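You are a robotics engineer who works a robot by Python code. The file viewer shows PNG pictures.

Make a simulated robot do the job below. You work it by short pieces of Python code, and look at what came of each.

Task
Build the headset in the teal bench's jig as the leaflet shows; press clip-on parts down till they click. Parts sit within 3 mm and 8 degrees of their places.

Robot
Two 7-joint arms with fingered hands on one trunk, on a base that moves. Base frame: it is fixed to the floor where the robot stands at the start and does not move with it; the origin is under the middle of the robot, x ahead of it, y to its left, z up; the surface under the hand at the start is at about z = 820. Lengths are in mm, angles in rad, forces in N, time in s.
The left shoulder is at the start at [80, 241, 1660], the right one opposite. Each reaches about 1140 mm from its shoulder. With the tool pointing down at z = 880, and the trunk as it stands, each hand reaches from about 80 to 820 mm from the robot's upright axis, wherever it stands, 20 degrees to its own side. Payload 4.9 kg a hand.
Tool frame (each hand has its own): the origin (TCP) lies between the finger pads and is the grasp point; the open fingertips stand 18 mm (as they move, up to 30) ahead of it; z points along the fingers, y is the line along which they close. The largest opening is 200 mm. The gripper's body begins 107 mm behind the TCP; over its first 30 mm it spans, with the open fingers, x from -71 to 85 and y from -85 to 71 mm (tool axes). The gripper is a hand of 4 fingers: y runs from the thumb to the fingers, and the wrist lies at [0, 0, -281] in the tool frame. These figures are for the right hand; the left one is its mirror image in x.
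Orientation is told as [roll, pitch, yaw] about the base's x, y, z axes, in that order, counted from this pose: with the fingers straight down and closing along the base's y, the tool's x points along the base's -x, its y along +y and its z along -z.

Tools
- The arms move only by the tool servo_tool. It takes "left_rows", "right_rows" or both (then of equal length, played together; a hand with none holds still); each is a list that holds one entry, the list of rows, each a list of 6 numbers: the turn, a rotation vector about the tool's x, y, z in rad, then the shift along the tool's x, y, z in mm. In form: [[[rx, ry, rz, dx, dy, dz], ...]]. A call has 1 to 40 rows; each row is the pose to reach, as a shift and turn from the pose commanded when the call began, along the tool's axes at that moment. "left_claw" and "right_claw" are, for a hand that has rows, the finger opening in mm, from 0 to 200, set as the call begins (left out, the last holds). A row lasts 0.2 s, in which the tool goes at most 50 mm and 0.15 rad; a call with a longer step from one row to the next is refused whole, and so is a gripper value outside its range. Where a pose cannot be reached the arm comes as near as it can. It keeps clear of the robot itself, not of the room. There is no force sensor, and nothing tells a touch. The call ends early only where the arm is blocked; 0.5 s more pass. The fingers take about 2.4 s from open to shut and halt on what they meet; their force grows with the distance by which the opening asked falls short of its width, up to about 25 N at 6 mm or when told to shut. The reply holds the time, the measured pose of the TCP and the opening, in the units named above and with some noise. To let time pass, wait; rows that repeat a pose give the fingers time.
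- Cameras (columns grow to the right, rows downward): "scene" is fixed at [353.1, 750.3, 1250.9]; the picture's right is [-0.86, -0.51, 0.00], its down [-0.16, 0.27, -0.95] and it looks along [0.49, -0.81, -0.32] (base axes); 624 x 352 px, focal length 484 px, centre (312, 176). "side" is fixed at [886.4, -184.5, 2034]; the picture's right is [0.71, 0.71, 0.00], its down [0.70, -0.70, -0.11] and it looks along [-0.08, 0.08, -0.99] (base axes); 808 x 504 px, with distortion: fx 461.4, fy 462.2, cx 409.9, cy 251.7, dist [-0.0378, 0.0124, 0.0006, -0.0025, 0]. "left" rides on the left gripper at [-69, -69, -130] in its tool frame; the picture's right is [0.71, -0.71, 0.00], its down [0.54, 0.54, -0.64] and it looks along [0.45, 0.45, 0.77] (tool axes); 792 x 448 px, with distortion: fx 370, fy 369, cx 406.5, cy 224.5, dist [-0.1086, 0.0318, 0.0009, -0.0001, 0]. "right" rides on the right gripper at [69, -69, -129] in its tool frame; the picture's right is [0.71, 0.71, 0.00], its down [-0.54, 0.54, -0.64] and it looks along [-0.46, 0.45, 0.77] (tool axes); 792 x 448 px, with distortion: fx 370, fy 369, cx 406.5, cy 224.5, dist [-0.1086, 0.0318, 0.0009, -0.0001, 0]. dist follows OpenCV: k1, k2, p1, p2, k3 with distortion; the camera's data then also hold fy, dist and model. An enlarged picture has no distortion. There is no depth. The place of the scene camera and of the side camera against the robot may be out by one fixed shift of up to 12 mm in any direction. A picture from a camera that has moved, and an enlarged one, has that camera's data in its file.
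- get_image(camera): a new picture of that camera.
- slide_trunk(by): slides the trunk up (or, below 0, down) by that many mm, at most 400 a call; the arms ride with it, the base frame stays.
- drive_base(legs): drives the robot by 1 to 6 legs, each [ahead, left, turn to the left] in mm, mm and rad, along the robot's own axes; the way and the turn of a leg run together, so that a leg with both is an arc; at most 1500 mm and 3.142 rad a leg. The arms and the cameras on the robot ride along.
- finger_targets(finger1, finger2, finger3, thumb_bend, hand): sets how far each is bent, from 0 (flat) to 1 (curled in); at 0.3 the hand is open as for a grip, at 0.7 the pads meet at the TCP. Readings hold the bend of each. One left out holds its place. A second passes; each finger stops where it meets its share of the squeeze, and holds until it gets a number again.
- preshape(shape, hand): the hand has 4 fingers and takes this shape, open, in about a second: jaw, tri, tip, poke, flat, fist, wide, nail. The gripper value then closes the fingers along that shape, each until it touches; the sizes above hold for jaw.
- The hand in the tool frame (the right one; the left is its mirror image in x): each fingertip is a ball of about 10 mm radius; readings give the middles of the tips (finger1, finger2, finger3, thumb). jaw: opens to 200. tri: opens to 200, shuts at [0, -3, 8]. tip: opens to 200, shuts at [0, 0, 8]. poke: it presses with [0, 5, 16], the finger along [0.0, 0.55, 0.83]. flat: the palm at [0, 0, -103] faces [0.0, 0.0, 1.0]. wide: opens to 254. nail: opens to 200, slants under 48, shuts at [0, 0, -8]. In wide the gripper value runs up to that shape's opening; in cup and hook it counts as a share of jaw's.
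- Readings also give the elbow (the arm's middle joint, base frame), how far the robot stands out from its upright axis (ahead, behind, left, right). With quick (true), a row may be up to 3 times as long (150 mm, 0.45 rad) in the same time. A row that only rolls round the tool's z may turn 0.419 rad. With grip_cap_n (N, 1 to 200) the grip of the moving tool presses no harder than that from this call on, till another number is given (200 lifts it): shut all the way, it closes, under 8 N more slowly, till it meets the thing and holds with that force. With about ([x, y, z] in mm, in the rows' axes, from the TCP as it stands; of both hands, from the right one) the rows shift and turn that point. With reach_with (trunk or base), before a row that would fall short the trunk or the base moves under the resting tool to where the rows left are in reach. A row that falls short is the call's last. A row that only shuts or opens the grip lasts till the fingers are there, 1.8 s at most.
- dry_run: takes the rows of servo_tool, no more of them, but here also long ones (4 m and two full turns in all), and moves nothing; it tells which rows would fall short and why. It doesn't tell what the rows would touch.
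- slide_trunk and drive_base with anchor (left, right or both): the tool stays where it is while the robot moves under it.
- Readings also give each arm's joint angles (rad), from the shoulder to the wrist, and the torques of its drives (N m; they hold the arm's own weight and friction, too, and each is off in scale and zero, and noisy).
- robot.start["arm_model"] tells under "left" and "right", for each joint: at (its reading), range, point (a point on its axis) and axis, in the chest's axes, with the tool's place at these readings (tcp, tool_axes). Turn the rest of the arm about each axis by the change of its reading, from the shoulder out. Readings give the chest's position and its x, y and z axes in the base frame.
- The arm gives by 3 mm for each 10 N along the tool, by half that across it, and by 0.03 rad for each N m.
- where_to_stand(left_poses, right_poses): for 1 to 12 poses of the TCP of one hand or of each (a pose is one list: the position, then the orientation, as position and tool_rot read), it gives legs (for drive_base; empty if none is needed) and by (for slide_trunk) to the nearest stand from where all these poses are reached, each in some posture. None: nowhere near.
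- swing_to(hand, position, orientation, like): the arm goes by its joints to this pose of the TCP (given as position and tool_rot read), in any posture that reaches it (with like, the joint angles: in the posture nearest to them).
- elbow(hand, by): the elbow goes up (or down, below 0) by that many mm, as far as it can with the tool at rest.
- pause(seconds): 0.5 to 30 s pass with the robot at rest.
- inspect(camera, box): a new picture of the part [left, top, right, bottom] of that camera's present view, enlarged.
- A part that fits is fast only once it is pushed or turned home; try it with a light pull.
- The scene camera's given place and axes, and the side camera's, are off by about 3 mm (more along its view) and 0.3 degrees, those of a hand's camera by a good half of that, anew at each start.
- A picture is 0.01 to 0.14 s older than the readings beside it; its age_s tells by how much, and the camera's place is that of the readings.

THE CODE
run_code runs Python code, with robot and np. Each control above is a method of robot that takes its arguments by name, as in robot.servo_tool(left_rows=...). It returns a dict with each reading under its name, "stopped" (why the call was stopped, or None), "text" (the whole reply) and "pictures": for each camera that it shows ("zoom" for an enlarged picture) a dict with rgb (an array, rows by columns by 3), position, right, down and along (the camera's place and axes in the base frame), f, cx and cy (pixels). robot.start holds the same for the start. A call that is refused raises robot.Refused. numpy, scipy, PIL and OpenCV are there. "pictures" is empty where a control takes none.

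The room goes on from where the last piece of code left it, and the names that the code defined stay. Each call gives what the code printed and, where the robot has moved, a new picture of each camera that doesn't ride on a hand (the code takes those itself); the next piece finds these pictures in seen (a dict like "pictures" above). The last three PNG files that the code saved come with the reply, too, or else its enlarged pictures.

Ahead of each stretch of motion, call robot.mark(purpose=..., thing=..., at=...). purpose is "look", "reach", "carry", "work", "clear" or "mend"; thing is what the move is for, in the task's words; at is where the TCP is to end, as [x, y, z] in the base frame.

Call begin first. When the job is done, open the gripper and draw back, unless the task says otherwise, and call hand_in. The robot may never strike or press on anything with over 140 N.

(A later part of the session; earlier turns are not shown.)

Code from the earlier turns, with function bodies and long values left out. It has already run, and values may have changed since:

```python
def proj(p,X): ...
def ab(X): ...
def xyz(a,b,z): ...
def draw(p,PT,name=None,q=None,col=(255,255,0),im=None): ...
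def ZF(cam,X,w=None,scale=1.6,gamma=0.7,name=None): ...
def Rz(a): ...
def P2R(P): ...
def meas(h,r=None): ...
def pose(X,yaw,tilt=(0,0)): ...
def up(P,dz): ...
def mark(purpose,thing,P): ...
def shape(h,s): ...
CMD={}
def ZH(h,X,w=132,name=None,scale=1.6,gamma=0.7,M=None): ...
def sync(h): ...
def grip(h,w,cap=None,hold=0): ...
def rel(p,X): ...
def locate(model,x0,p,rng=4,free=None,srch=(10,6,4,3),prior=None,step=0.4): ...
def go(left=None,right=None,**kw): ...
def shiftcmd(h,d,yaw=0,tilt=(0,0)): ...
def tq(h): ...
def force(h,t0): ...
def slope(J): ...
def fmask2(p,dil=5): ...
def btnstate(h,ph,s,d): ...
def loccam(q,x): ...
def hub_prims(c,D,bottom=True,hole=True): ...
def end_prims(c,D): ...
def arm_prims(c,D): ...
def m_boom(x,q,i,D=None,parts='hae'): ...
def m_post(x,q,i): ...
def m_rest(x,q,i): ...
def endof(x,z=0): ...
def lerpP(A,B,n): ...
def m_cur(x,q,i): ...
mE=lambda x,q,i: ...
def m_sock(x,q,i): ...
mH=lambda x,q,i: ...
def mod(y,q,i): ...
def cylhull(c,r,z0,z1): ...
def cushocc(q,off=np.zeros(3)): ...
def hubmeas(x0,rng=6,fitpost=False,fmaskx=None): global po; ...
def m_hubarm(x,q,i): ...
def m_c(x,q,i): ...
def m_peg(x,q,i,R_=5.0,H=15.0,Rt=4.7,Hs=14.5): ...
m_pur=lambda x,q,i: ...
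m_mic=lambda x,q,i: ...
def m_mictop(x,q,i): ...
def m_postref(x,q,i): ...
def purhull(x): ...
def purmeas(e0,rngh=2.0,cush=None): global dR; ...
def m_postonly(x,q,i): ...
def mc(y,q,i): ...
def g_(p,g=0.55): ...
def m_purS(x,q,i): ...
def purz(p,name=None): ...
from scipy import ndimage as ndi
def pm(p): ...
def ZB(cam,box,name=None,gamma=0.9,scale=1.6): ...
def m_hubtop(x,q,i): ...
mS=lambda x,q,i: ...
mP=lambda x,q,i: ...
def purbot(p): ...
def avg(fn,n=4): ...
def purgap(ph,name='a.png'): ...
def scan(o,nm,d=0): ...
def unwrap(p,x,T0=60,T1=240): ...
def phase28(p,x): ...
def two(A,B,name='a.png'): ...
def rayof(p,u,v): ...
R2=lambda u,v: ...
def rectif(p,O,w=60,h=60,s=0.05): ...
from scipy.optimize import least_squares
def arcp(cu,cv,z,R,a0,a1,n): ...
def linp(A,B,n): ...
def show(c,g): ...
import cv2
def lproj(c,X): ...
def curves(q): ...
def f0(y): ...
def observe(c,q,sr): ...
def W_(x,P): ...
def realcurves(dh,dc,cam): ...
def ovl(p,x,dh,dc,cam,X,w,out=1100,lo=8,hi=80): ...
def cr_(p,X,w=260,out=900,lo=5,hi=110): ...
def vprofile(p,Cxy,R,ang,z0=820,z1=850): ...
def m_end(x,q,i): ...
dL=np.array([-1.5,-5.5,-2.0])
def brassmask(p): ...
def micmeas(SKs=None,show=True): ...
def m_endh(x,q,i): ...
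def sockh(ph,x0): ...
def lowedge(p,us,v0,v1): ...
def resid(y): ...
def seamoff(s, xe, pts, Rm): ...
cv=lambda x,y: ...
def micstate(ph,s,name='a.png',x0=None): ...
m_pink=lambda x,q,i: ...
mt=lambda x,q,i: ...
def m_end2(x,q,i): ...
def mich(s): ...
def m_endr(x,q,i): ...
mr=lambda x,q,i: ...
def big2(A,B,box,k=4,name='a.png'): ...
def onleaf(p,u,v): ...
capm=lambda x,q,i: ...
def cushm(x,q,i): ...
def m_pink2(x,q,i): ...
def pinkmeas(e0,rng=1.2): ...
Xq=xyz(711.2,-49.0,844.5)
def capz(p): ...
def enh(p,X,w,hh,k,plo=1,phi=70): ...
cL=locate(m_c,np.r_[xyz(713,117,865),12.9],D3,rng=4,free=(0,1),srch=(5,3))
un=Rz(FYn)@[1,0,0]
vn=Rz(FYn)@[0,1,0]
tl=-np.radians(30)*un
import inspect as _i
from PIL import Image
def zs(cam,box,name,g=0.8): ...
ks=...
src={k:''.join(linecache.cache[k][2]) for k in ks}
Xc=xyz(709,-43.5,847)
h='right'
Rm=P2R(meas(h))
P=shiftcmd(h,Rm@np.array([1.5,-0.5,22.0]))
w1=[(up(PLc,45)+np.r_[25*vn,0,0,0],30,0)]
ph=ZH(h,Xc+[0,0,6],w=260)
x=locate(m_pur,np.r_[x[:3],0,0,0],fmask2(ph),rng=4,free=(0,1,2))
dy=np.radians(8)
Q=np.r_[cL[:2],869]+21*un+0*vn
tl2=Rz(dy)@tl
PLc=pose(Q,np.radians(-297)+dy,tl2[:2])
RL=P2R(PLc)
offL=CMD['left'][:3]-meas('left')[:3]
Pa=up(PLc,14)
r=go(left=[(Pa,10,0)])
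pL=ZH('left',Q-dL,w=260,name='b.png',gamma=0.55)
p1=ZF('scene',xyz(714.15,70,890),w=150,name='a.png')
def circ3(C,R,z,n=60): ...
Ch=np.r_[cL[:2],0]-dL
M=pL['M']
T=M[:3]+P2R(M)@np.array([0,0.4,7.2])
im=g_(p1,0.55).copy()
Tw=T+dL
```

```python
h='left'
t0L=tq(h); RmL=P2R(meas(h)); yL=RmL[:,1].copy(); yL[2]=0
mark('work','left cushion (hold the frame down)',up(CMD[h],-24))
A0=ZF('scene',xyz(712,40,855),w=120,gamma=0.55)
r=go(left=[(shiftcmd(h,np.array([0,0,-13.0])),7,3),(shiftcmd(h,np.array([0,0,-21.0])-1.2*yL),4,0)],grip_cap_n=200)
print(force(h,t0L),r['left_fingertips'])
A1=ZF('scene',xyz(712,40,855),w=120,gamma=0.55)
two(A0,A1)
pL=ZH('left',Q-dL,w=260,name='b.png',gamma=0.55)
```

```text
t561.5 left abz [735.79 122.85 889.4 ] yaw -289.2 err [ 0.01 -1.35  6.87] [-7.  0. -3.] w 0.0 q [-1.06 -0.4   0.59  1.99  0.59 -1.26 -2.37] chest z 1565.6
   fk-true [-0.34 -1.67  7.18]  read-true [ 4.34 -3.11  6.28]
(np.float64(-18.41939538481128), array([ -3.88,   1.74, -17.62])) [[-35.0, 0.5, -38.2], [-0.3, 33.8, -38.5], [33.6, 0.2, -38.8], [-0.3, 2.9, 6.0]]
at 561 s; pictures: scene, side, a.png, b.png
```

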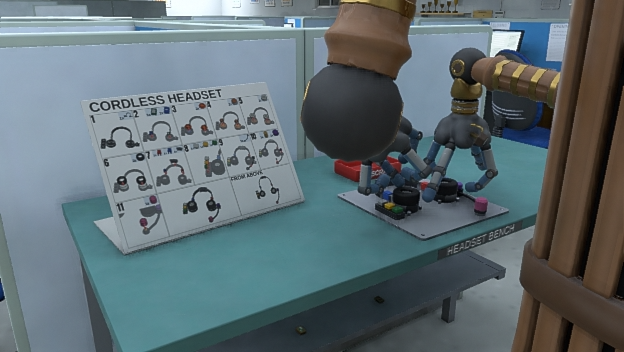

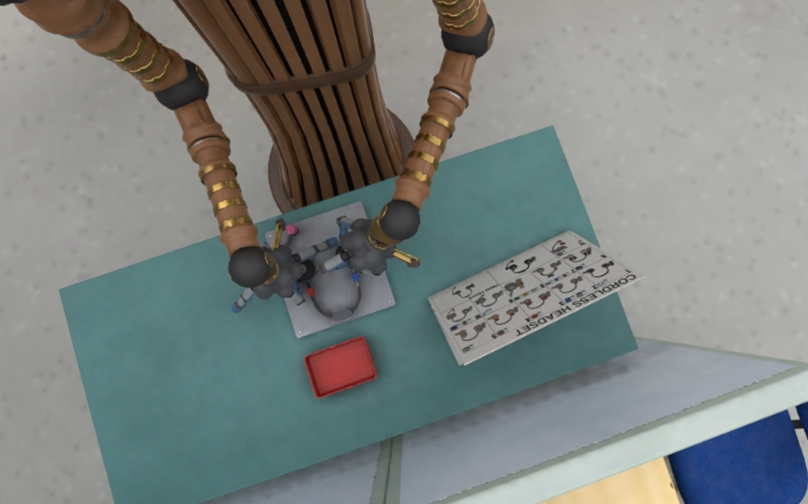

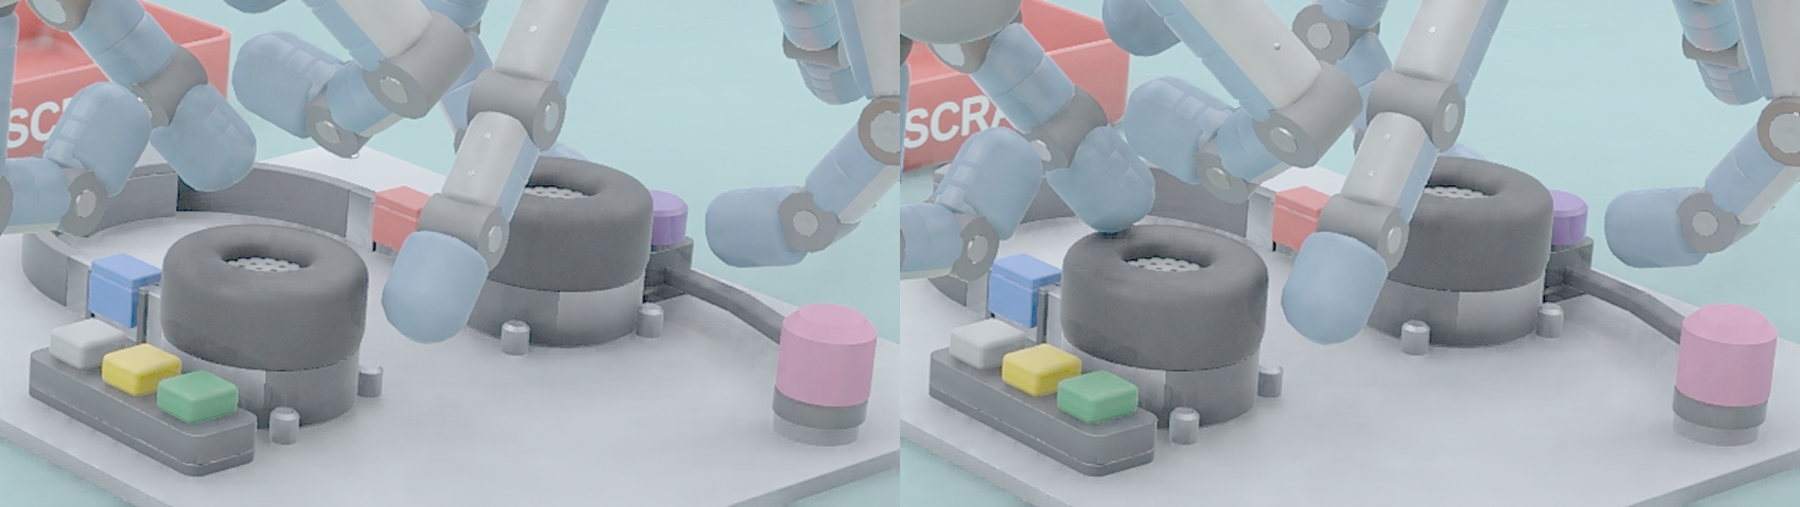

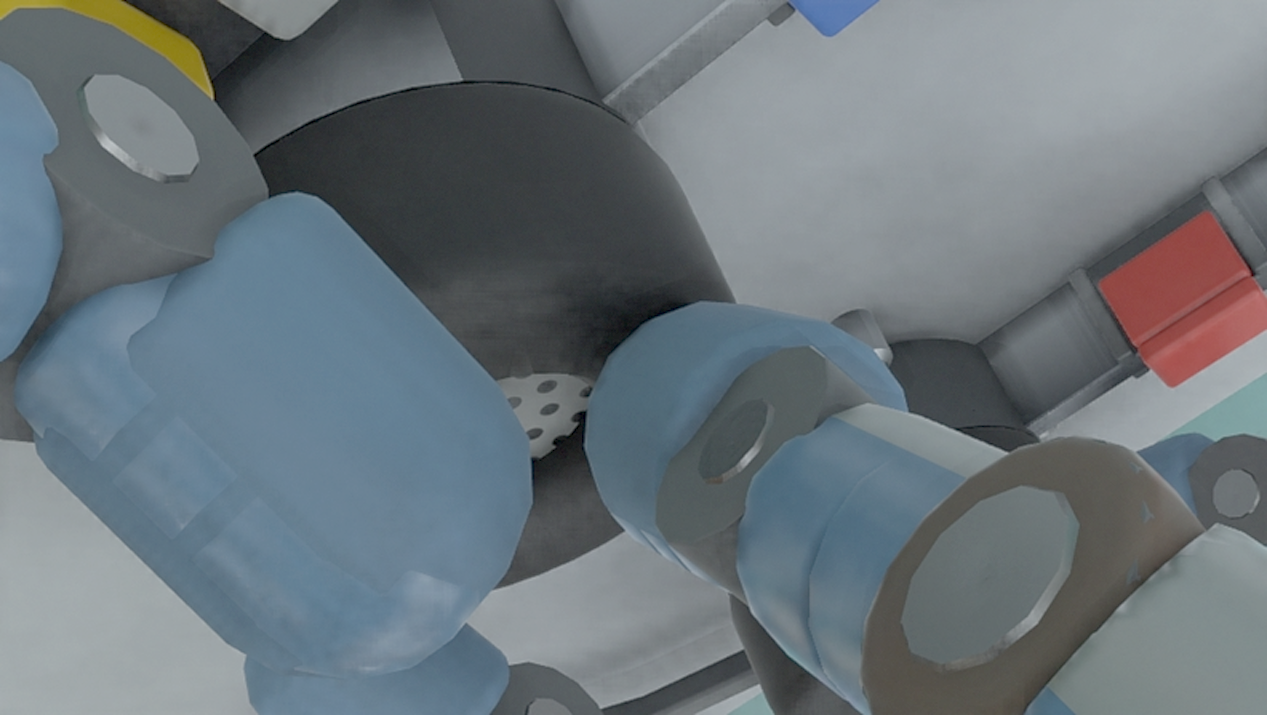

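```python
h='right'
Rm=P2R(meas(h))
P=shiftcmd(h,Rm@np.array([0.3,-1.6,1.0]))
mark('work','purple cap (light pull)',P)
E0=avg(lambda:ZF('scene',xyz(711,-49,852),w=52,gamma=0.55),2); print('capz',capz(E0))
r=go(left=[(shiftcmd('left',np.array([0,0,-4.5])-1.0*yL),2.5,0)],right=[(P,2,0)],rc=0,grip_cap_n=20,hold=4)
print(force('left',t0L),r['left_fingertips'],r['right_fingertips'])
E1=avg(lambda:ZF('scene',xyz(711,-49,852),w=52,gamma=0.55),2); print('capz',capz(E1))
two(E0,E1)
ph=ZH(h,Xc+[0,0,6],w=200,name='b.png',gamma=0.55)
x=locate(m_pur,np.r_[x[:3],0,0,0],fmask2(ph),rng=3,free=(0,1,2)); print(ab(x[:3]),rel(ph,x[:3]))
```

```text
capz 844.6
t563.2 left abz [736.15 122.81 889.1 ] yaw -289.3 err [-0.64 -1.22 11.07] [-10.   3.  -5.] w 0.0 q [-1.06 -0.4   0.59  1.98  0.59 -1.26 -2.38] chest z 1565.4
t563.2 right abz [709.25 -42.83 846.8 ] yaw -100.1 err [-0.17  3.94 -2.21] [-2.  6. -2.] w 19.6 q [ 0.01 -0.19 -0.26  1.88 -0.05 -1.7  -0.2 ] chest z 1565.4
   fk-true [-1.04 -0.74 11.54]  read-true [ 3.7  -3.28 10.48]
   fk-true [-6.49  3.96 -4.86]  read-true [-3.19  3.26 -6.68]
(np.float64(-23.937983164560226), array([ -1.37,   1.84, -23.05])) [[-35.0, 0.5, -38.2], [-0.3, 33.8, -38.5], [33.6, 0.2, -38.8], [-0.3, 2.9, 6.0]] [[128.9, -0.3, 0.3], [0.4, 19.2, -8.9], [-130.2, -0.6, -0.8], [-0.2, -18.8, -9.1]]
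capz 844.65
  fit n=36 med=0.75 px inl=0.81
[707.32 -41.47 848.13] [ 1.84 -1.48 -1.32]
at 563 s; pictures: scene, side, a.png, b.png
```

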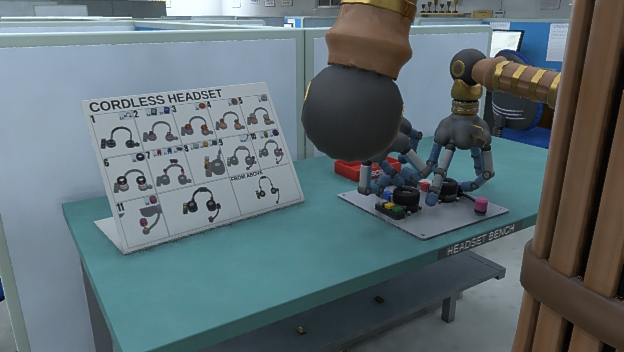

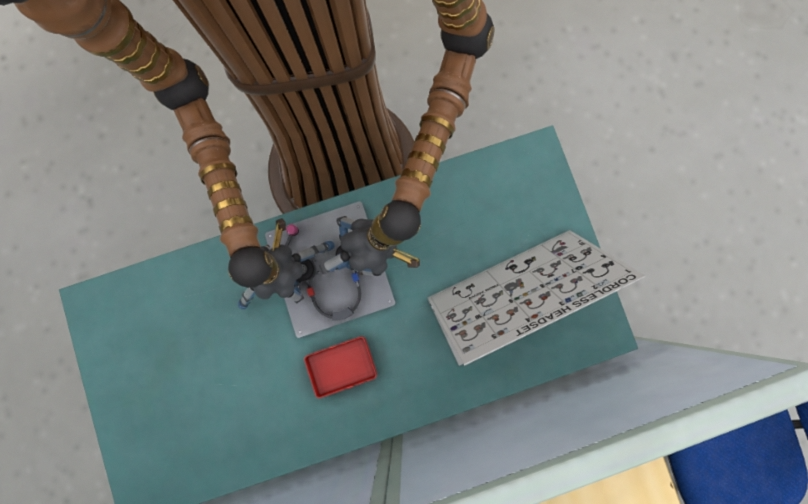

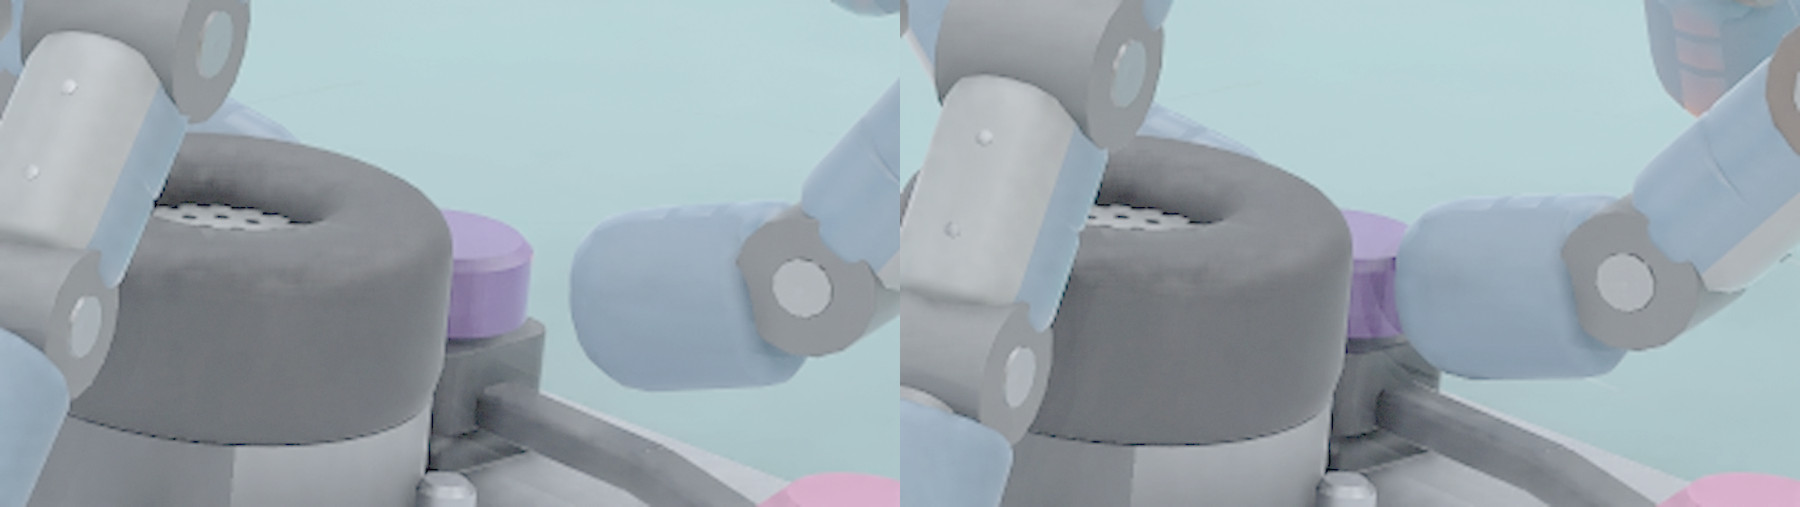

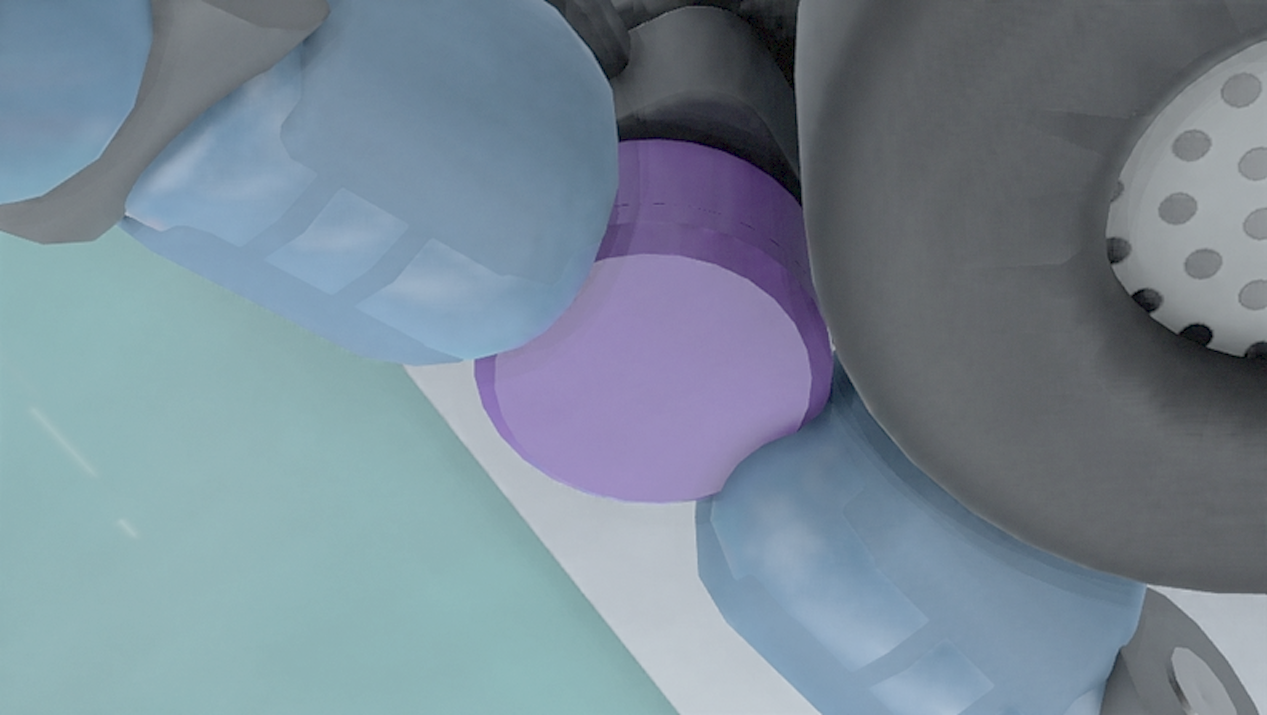

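```python
h='right'
t0=tq(h); Z00=CMD[h].copy()
r=go(right=[(up(CMD[h],3.5),1.5,0)],hold=1)
print(force(h,t0),r['right_fingertips'])
E2=avg(lambda:ZF('scene',xyz(711,-49,852),w=52,gamma=0.55),2); print('capz',capz(E2))
two(E1,E2)
ph2=ZH(h,Xc+[0,0,6],w=200,name='b.png',gamma=0.55)
```

```text
t564.5 right abz [709.92 -44.39 850.9 ] yaw -100.1 err [-0.27  2.24 -1.61] [-2.  6. -2.] w 19.5 q [ 0.01 -0.19 -0.26  1.89 -0.05 -1.71 -0.2 ] chest z 1566.2
   fk-true [-7.39  2.34 -3.42]  read-true [-2.52  1.69 -6.08]
(np.float64(-0.8692524992795001), array([ 3.09,  0.92, -2.41])) [[116.3, -0.1, 5.6], [0.4, 19.2, -8.9], [-116.3, 0.2, 7.1], [-0.2, -18.8, -9.1]]
capz 848.55
at 564 s; pictures: scene, side, a.png, b.png
```

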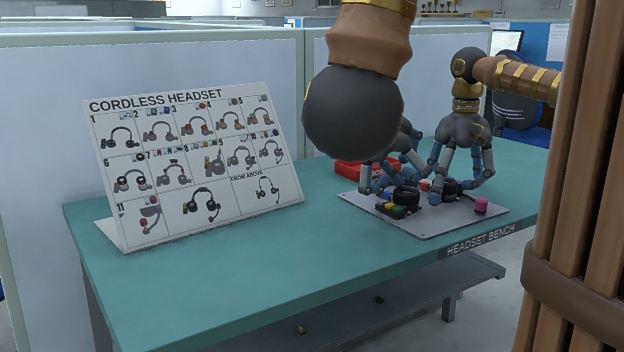

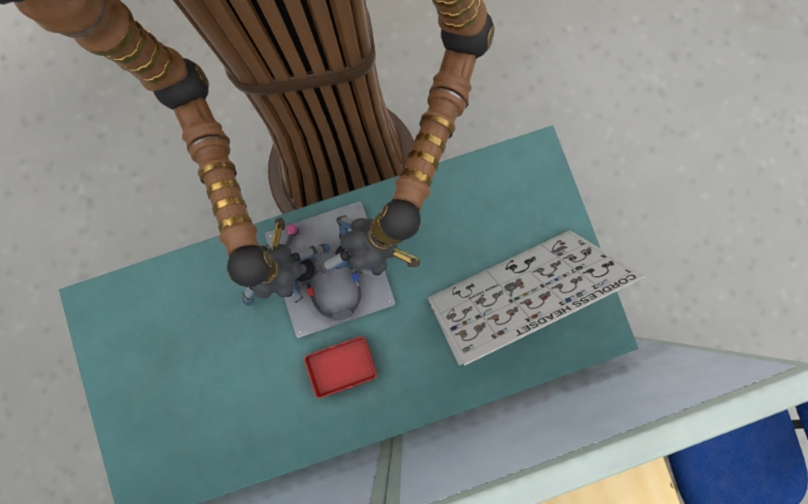

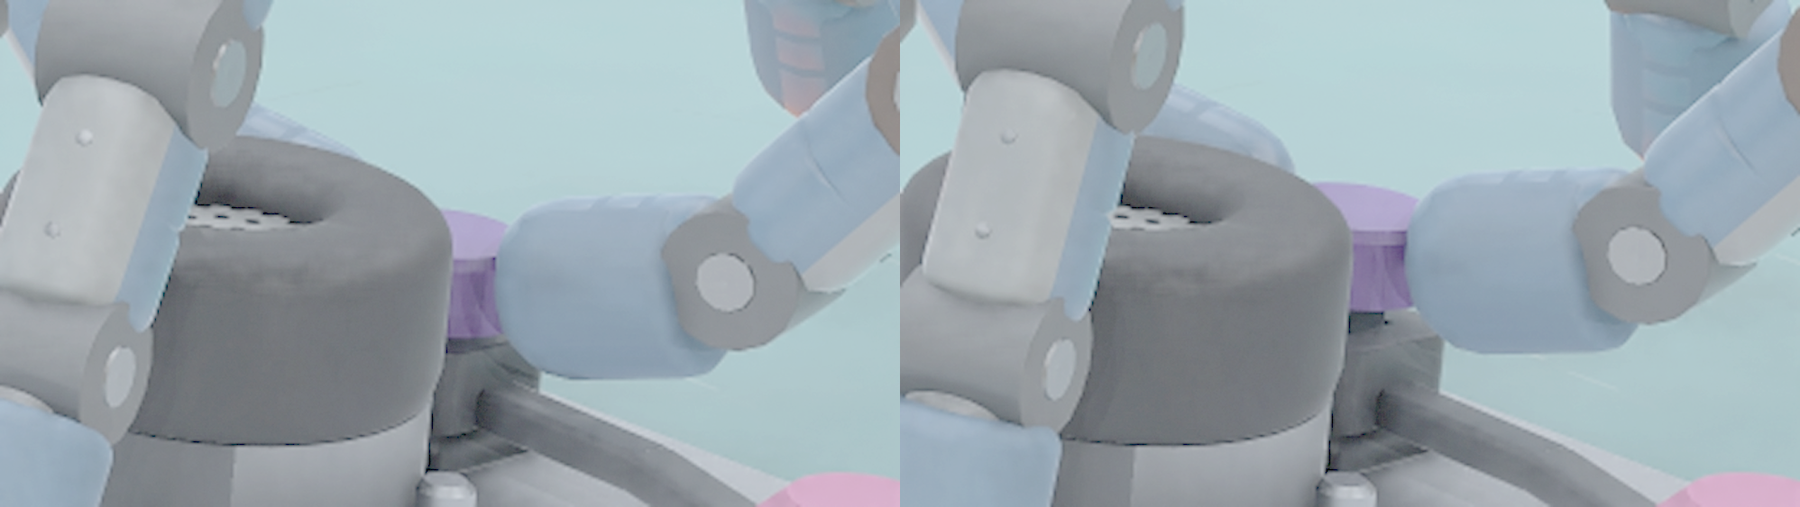

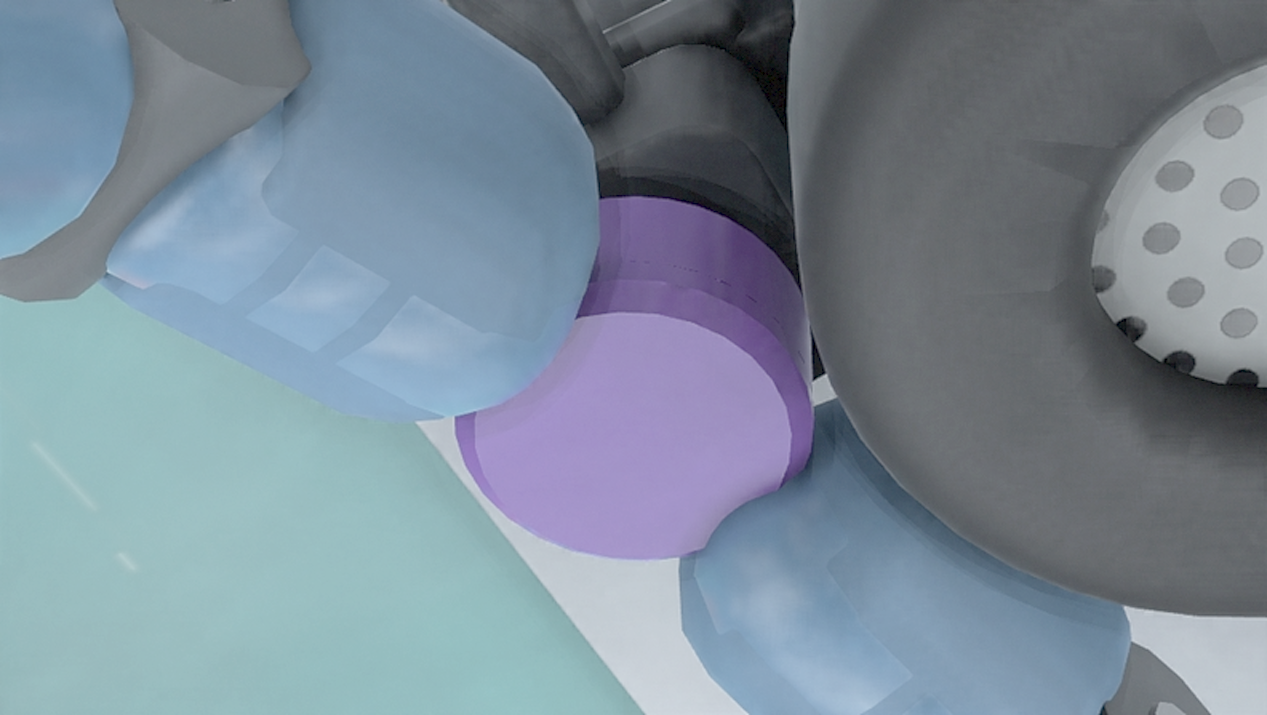

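```python
Sm=avg(lambda:ZF('scene',xyz(705,-48,843),w=52),16)
def enh2(p,X,w,hh,k,lo=None,hi=None,g=0.7):
    u,v=proj(p,X)[0]; cr=p['rgb'][int(v-hh/2):int(v+hh/2),int(u-w/2):int(u+w/2)].astype(float)
    if lo is None: lo,hi=np.percentile(cr,[0.5,60])
    return cv2.resize((np.clip((cr-lo)/(hi-lo),0,1)**g*255).astype(np.uint8),None,fx=k,fy=k,interpolation=cv2.INTER_CUBIC)
Image.fromarray(enh2(Sm,xyz(705,-49,843),220,220,4.5)).save('a.png')
hits=[k for k in ks if 'post' in src[k].lower() and int(k[4:])<439]; print(hits)
for k in hits:
    for ln in src[k].split('\n'):
        if 'post' in ln.lower(): print(k,ln[:260])
```

```text
['code13', 'code18', 'code19', 'code28', 'code63', 'code121', 'code301', 'code306', 'code307', 'code326', 'code334', 'code335', 'code336', 'code339', 'code352', 'code354', 'code355', 'code356', 'code359', 'code360', 'code372', 'code389']
code13 'post':dict(scene=(1143,104),right=(538,111)),
code18 xx=efit(m_sq,[*PT['post'],th,9],[Jc,Jr1],srch=(5,3,3)); FIT['post']=xx; print('post',ab(xx[:3]),np.degrees(xx[3]),xx[4:])
code19 print('inner post R', uvz(tri([ray(Js,413,686),ray(Jr1,461,374),ray(Jc,965,167)])[0]), uvz(tri([ray(Js,862,535),ray(Jc,477,297)])[0]))
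code28 mark('mend','left arm posture, for the battery',PL)
code63 print(uvz(FIT['post'][:3]),uvz(FIT['holes'][:3]))
code63 pq=efit(m_sq,[*(c-EV*44+[0,0,5.6]),JY,9.04],[pl],srch=(8,5,3),prior=lambda x:[(x[4]-9.04)*100]); print('post-cup',ab(pq[:3]-c),np.degrees(pq[3]))
code121 # wall: panel/post boundary in left picture vs side picture
code301 print({k:v for k,v in FIT.items() if any(t in k for t in ('boom','hub','mic','pur','pink','post','rest','end'))}, list(FIT))
code306 PO=FIT['post']
code307 def m_post(x,q,i):
code307 draw(ss,m_post(po,ss,1),name='b.png')
code307 RE=locate(m_rest,np.r_[xyz(605,-2,830.6),12],sr,rng=3,free=(0,1,3)); print(ab(RE[:3]),RE[3],'from post',Rz(FY).T@(RE[:3]-po[:3]))
code326 def hubmeas(x0,rng=6,fitpost=False,fmaskx=None):
code326     if fitpost:
code326         po2=locate(m_sq,po,sp,rng=1.5,free=(0,1,3),srch=(8,5,3)); print('post moved',ab(po2[:3]-po[:3]),np.degrees(po2[3])); po=po2
code326     print('hub bottom - post top uvz',U@(x[:3]-po[:3]),'yaw to frame %.2f'%(np.degrees(x[3]-FY)%360-180),'tilt uv',np.degrees(U@np.r_[x[4:6],0])[:2],'end-rest',U@(endof(x)-RE[:3]))
code326     i1=draw(sp,m_sq(po,sp,0),col=(0,255,0),im=draw(sp,m_hubarm(x,sp,0))); i2=draw(ss,m_post(po,ss,1),col=(0,255,0),im=draw(ss,m_hubarm(x,ss,1)))
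code326 xa=hubmeas(x0,fitpost=True)
code334 ph_post=locate(m_sq,np.r_[po[:3]-dL,po[3:]],ph,rng=4,free=(0,1,2),srch=(8,5,3))
code334 print(rel(ph,ph_post[:3]))
code334 draw(ph,m_sq(ph_post,ph,0),name='a.png')
code335 ph_post=locate(m_sq,np.r_[po[:3]-dL,po[3:]],ph,rng=4,free=(0,1,2),srch=(8,5,3))
code335 print(rel(ph,ph_post[:3]))
code335 draw(ph,m_sq(ph_post,ph,0),name='a.png')
code336 ph_post=locate(m_sq,np.r_[po[:3]-dL,po[3:]],ph,rng=4,free=(0,1,2),srch=(8,5,3))
code336 print(rel(ph,ph_post[:3]))
code336 draw(ph,m_sq(ph_post,ph,0),name='a.png')
code339 pp=locate(m_sq,np.r_[ph_post[:2],852.2,ph_post[3:]],ph,rng=4,free=(0,1),srch=(8,5,3))
code352 FY=np.arctan2(*(cR[:3]-po[:3])[[1,0]])-np.pi/2; print('FY by post-cup',np.degrees(FY))
code354 def m_postref(x,q,i):
code354     Cs=lat2(m_postref,np.r_[po[:3],FY],qs,rng=1.0,step=0.2,srch=(5,3))
code354     mref=lambda x,q,i: cat([m_postref(x,q,0),rigid(front(loccam(q,np.r_[x[:4],0,0]),np.array([0,44,CZ]),CRr,24,1.3),np.r_[x[:4],0,0])])
code354     U=Rz(FY).T; print('cap bottom - post top uvz',U@e,'gap %.2f'%gap,'| hand',U@(a[:3]-Ch[:3]),'scene',U@(aS[:3]-Cs[:3]))
code354     i1=draw(ph,mref(Ch,ph,0),col=(0,255,0),im=draw(ph,m_pur(a,ph,0))); i2=draw(s,m_postref(Cs,s,1),col=(0,255,0),im=draw(s,m_pur(aS,s,1)))
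code355 def m_postonly(x,q,i):
code355 C1=lat2(m_postonly,Ch,qh,rng=0.8,step=0.1,srch=(5,3)); print(Rz(FY).T@(C1[:3]-Ch[:3]))
code355 draw(ph,cat([m_postonly(C1,ph,0),mc(y,ph,0)]),name='a.png',col=(0,255,0))
code356 src=_i.getsource(purmeas).replace("np.array([0,44,CZ])","CC").replace("m_postref(x,q,0),rigid","m_postonly(x,q,0),rigid")
code359 Cs=lat2(m_postref,np.r_[po[:3],FY],s,rng=2.4,step=0.2,srch=(4,3)); print(Rz(FY).T@(Cs[:3]-po[:3]))
code360 src=src.replace("Cs=lat2(m_postref,np.r_[po[:3],FY],qs,rng=1.0,step=0.2,srch=(5,3))","Cs=np.r_[po[:3],FY]")
code372 for n in ['cylhull','cushocc','m_postref','fixz','efit','m_sq','m_c']:
code389 # leaflet px = 2x of b.png; model in (u,v,z) from the post at hub bottom
at 564 s; pictures: a.png
```

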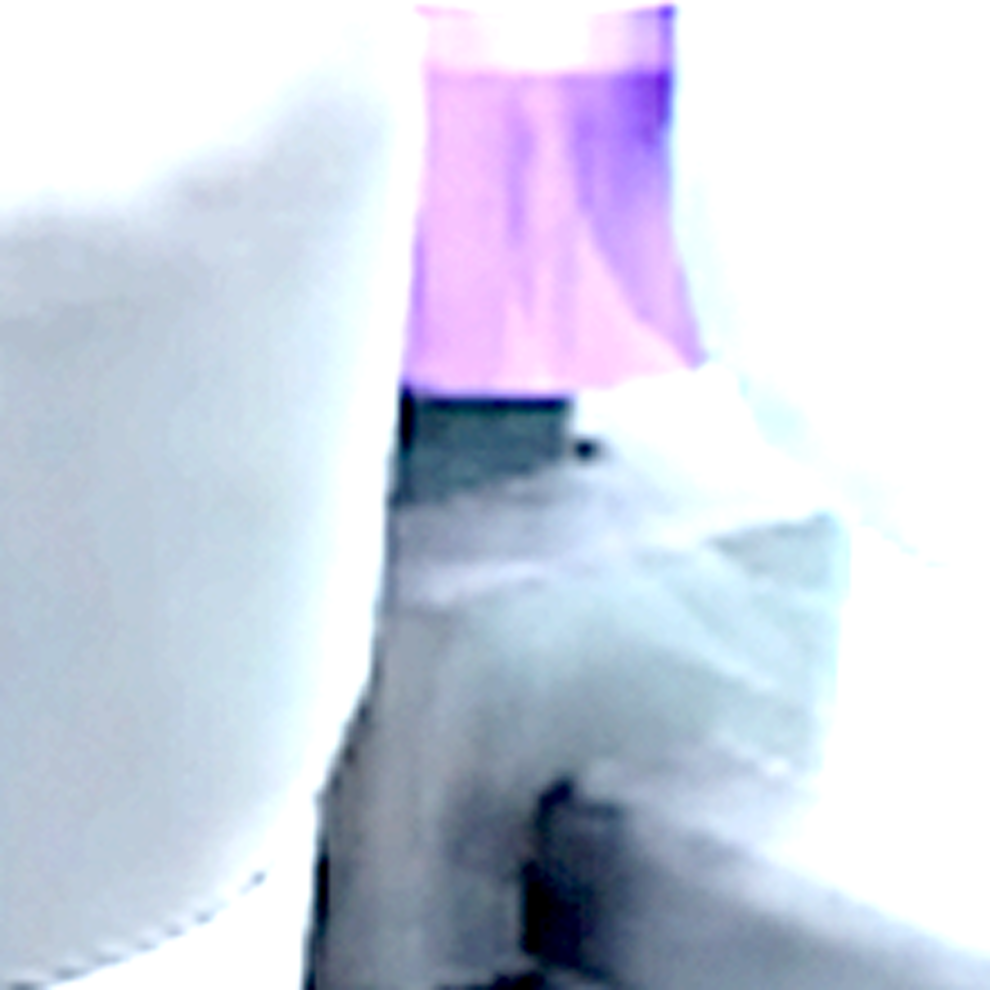

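```python
h='right'
P=shiftcmd(h,xyz(0,0.7,-0.8)-xyz(0,0,0))
mark('mend','purple cap',P)
r=go(right=[(P,1.0,0)])
print(force(h,t0),r['right_fingertips'])
E3=avg(lambda:ZF('scene',xyz(711,-49,852),w=52,gamma=0.55),2); print('capz',capz(E3))
two(E1,E3)
ph3=ZH(h,Xc+[0,0,6],w=200,name='b.png',gamma=0.55)
```

```text
t565.3 right abz [708.09 -42.73 850.6 ] yaw -100.1 err [-1.49  3.92 -1.11] [-2.  6. -2.] w 19.5 q [ 0.01 -0.19 -0.26  1.89 -0.05 -1.7  -0.2 ] chest z 1566.2
   fk-true [-8.33  3.   -3.3 ]  read-true [-4.35  2.65 -5.58]
(np.float64(0.3862849841213884), array([0.83, 3.26, 0.81])) [[116.3, -0.1, 5.6], [0.4, 19.2, -8.9], [-116.3, 0.2, 7.1], [-0.2, -18.8, -9.1]]
capz 847.8
at 565 s; pictures: scene, side, a.png, b.png
```

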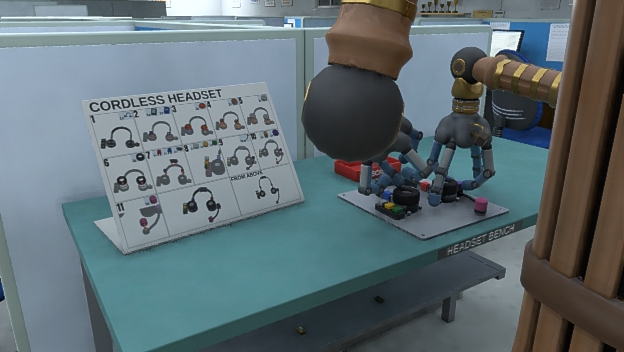

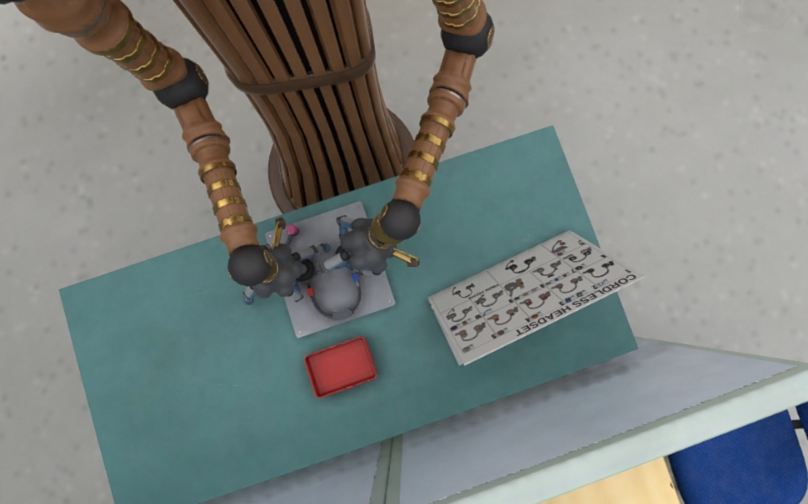

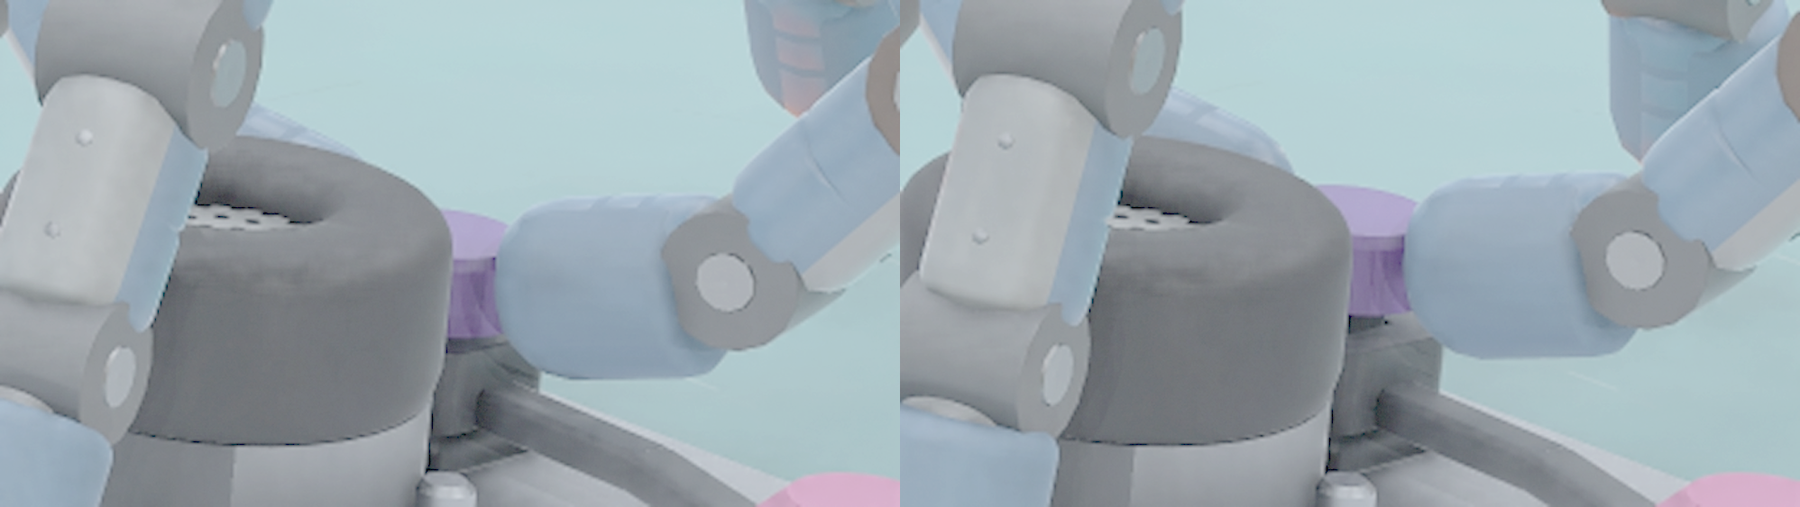

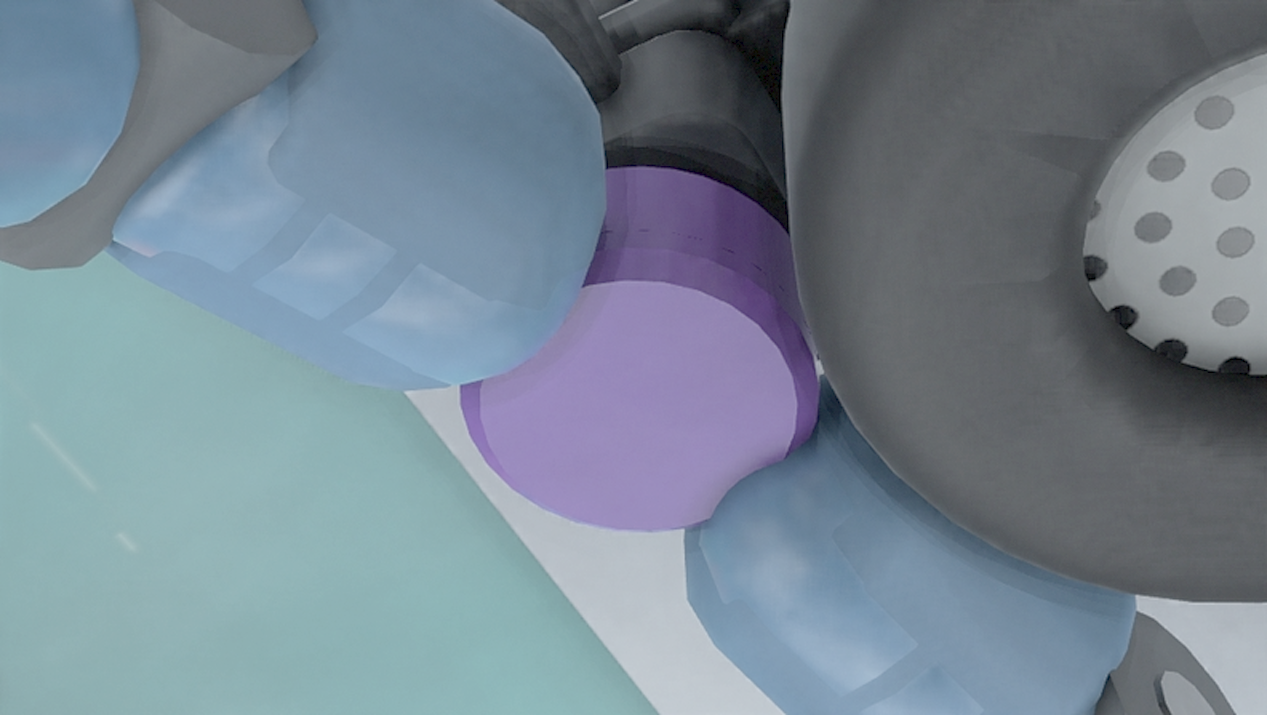

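```python
h='right'
mark('mend','purple cap',CMD[h])
grip(h,36,cap=200)
E4=avg(lambda:ZF('scene',xyz(711,-49,852),w=52,gamma=0.55),4); print('capz',capz(E4))
two(E0,E4)
ph4=ZH(h,Xc+[0,0,6],w=200,name='b.png',gamma=0.55)
```

```text
t566.8 right abz [708.09 -42.73 850.6 ] yaw -100.1 err [-1.49  3.92 -1.11] [-2.  6. -2.] w 36.1 q [ 0.01 -0.19 -0.26  1.89 -0.05 -1.7  -0.2 ] chest z 1566.2
   fk-true [-8.32  3.06 -3.33]  read-true [-4.35  2.65 -5.58]
[[145.8, 0.0, -11.1], [-0.3, 28.5, -8.3], [-144.8, 0.3, -12.0], [0.1, -28.2, -7.8]]
capz 844.55
at 567 s; pictures: scene, side, a.png, b.png
```

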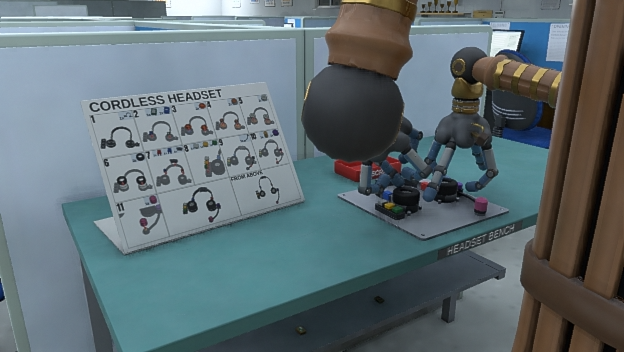

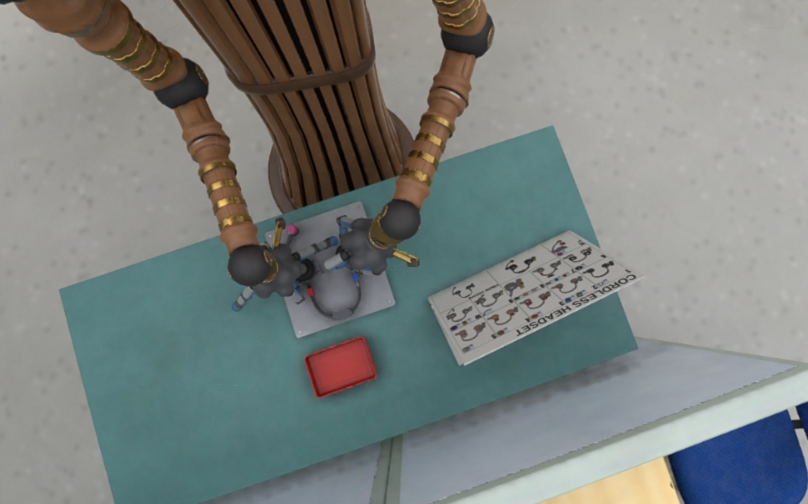

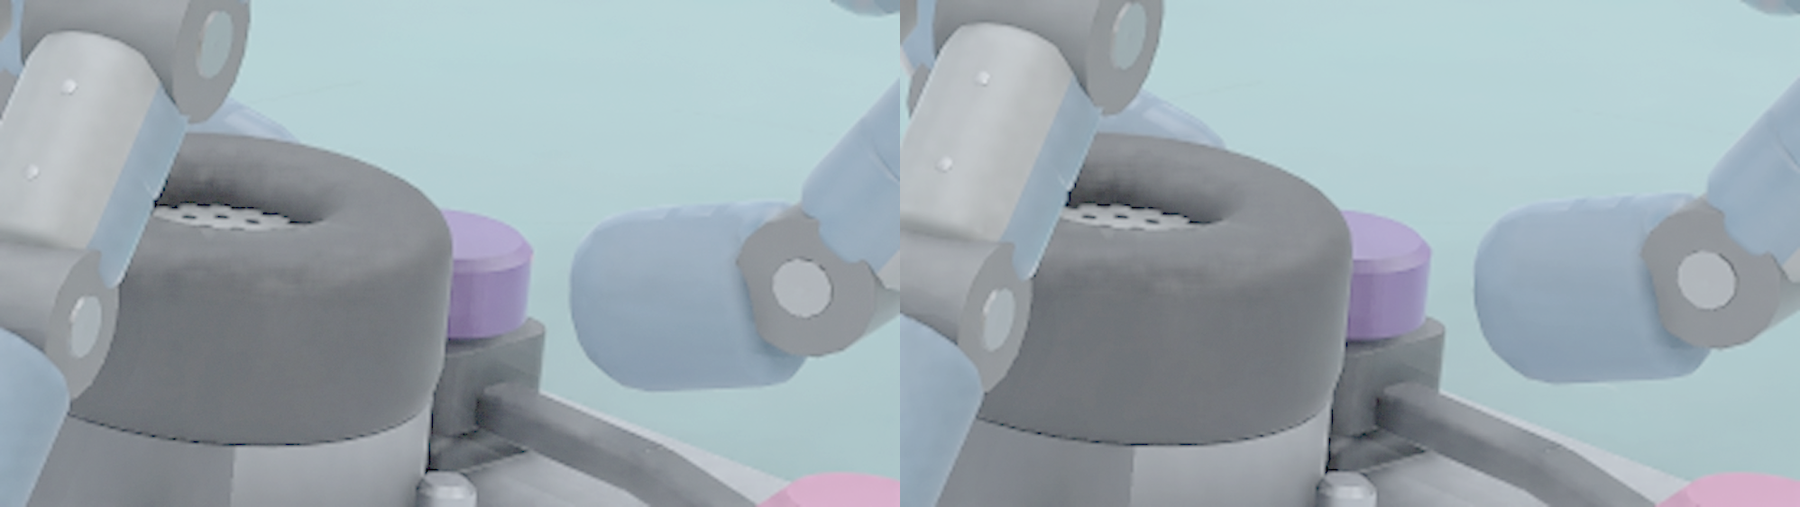

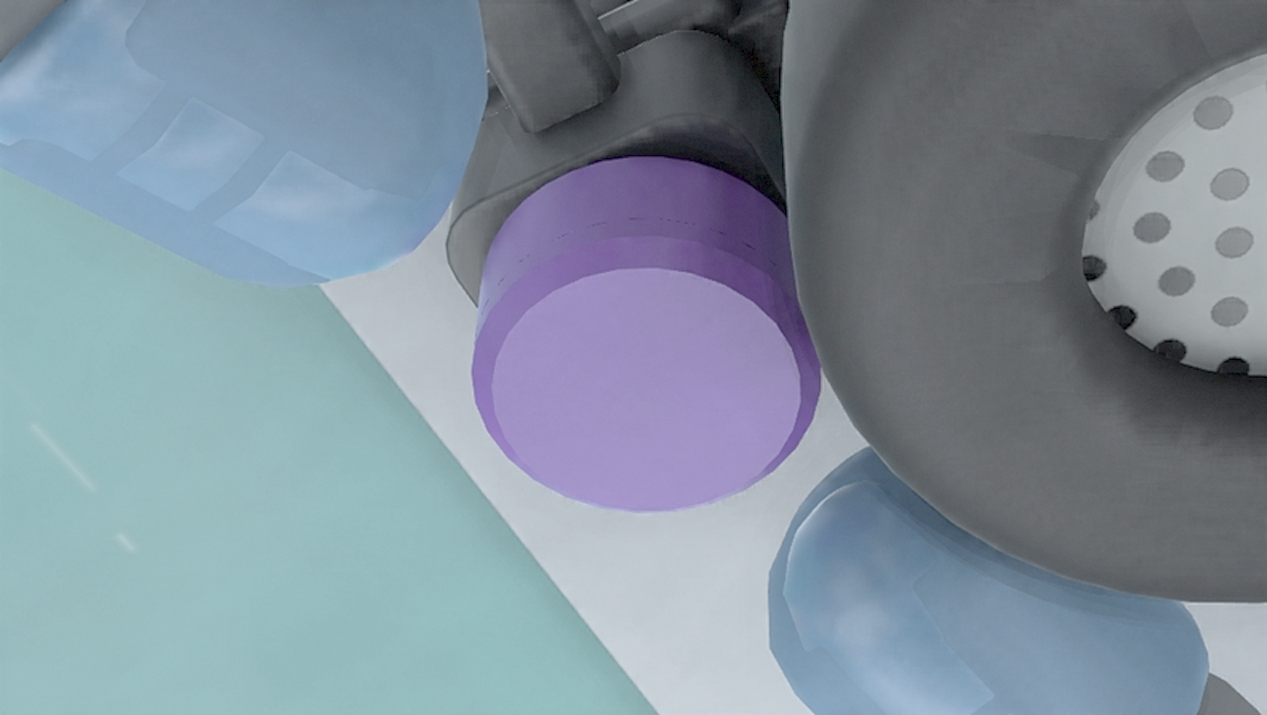

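```python
E4=avg(lambda:ZF('scene',xyz(711,-49,852),w=52,gamma=0.55),12)
print(E4['rgb'].shape,E4['f'],E0['f'],E0['cx'],E4['cx'],E0['cy'],E4['cy'])
def reg(A,B,box,chan=None):
    x0,y0,x1,y1=box
    fa=lambda p:ndi.gaussian_filter((np.log(p['rgb'].astype(float).mean(2)+4) if chan is None else chan(p)),1.0)
    a,b=fa(A),fa(B); yy,xx=np.mgrid[y0:y1,x0:x1]
    def res(d):
        bb=ndi.map_coordinates(b,[yy+d[1],xx+d[0]],order=1); aa=a[y0:y1,x0:x1]
        bb=(bb-bb.mean())/bb.std(); aa=(aa-aa.mean())/aa.std(); return (bb-aa).ravel()
    return least_squares(res,[0.3,0.3],diff_step=None,x_scale=1,method='lm').x
H_,W__=E4['rgb'].shape[:2]; k_=W__/900
bx=lambda *b:[int(v*k_) for v in b]
mmpx=np.linalg.norm(np.array(E4['position'])-Xq)/E4['f']; print('mm/px',mmpx,k_)
for nm,b,ch in (('cap',bx(458,200,545,350),pm),('boom arm',bx(470,385,640,480),None),('hub right',bx(515,345,560,400),None),('cushion',bx(210,140,440,240),None),('seam',bx(230,410,425,470),None)):
    print(nm,np.round(reg(E0,E4,b,ch)*mmpx,2))
Image.fromarray(np.hstack([enh2(p,xyz(706,-49,846),170,210,4.5,8,170,0.55) for p in (E0,E4)])).save('a.png')
```

```text
(563, 998, 3) 9284.32 9284.32 -2304.0 -2304.0 118.4 118.4
mm/px 0.1298350517402825 1.1088888888888888
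cap [-0.2   0.09]
boom arm [-0.02  0.  ]
hub right [-0.03 -0.01]
cushion [-0.03 -0.01]
seam [-0.1  -0.01]
at 567 s; pictures: a.png
```

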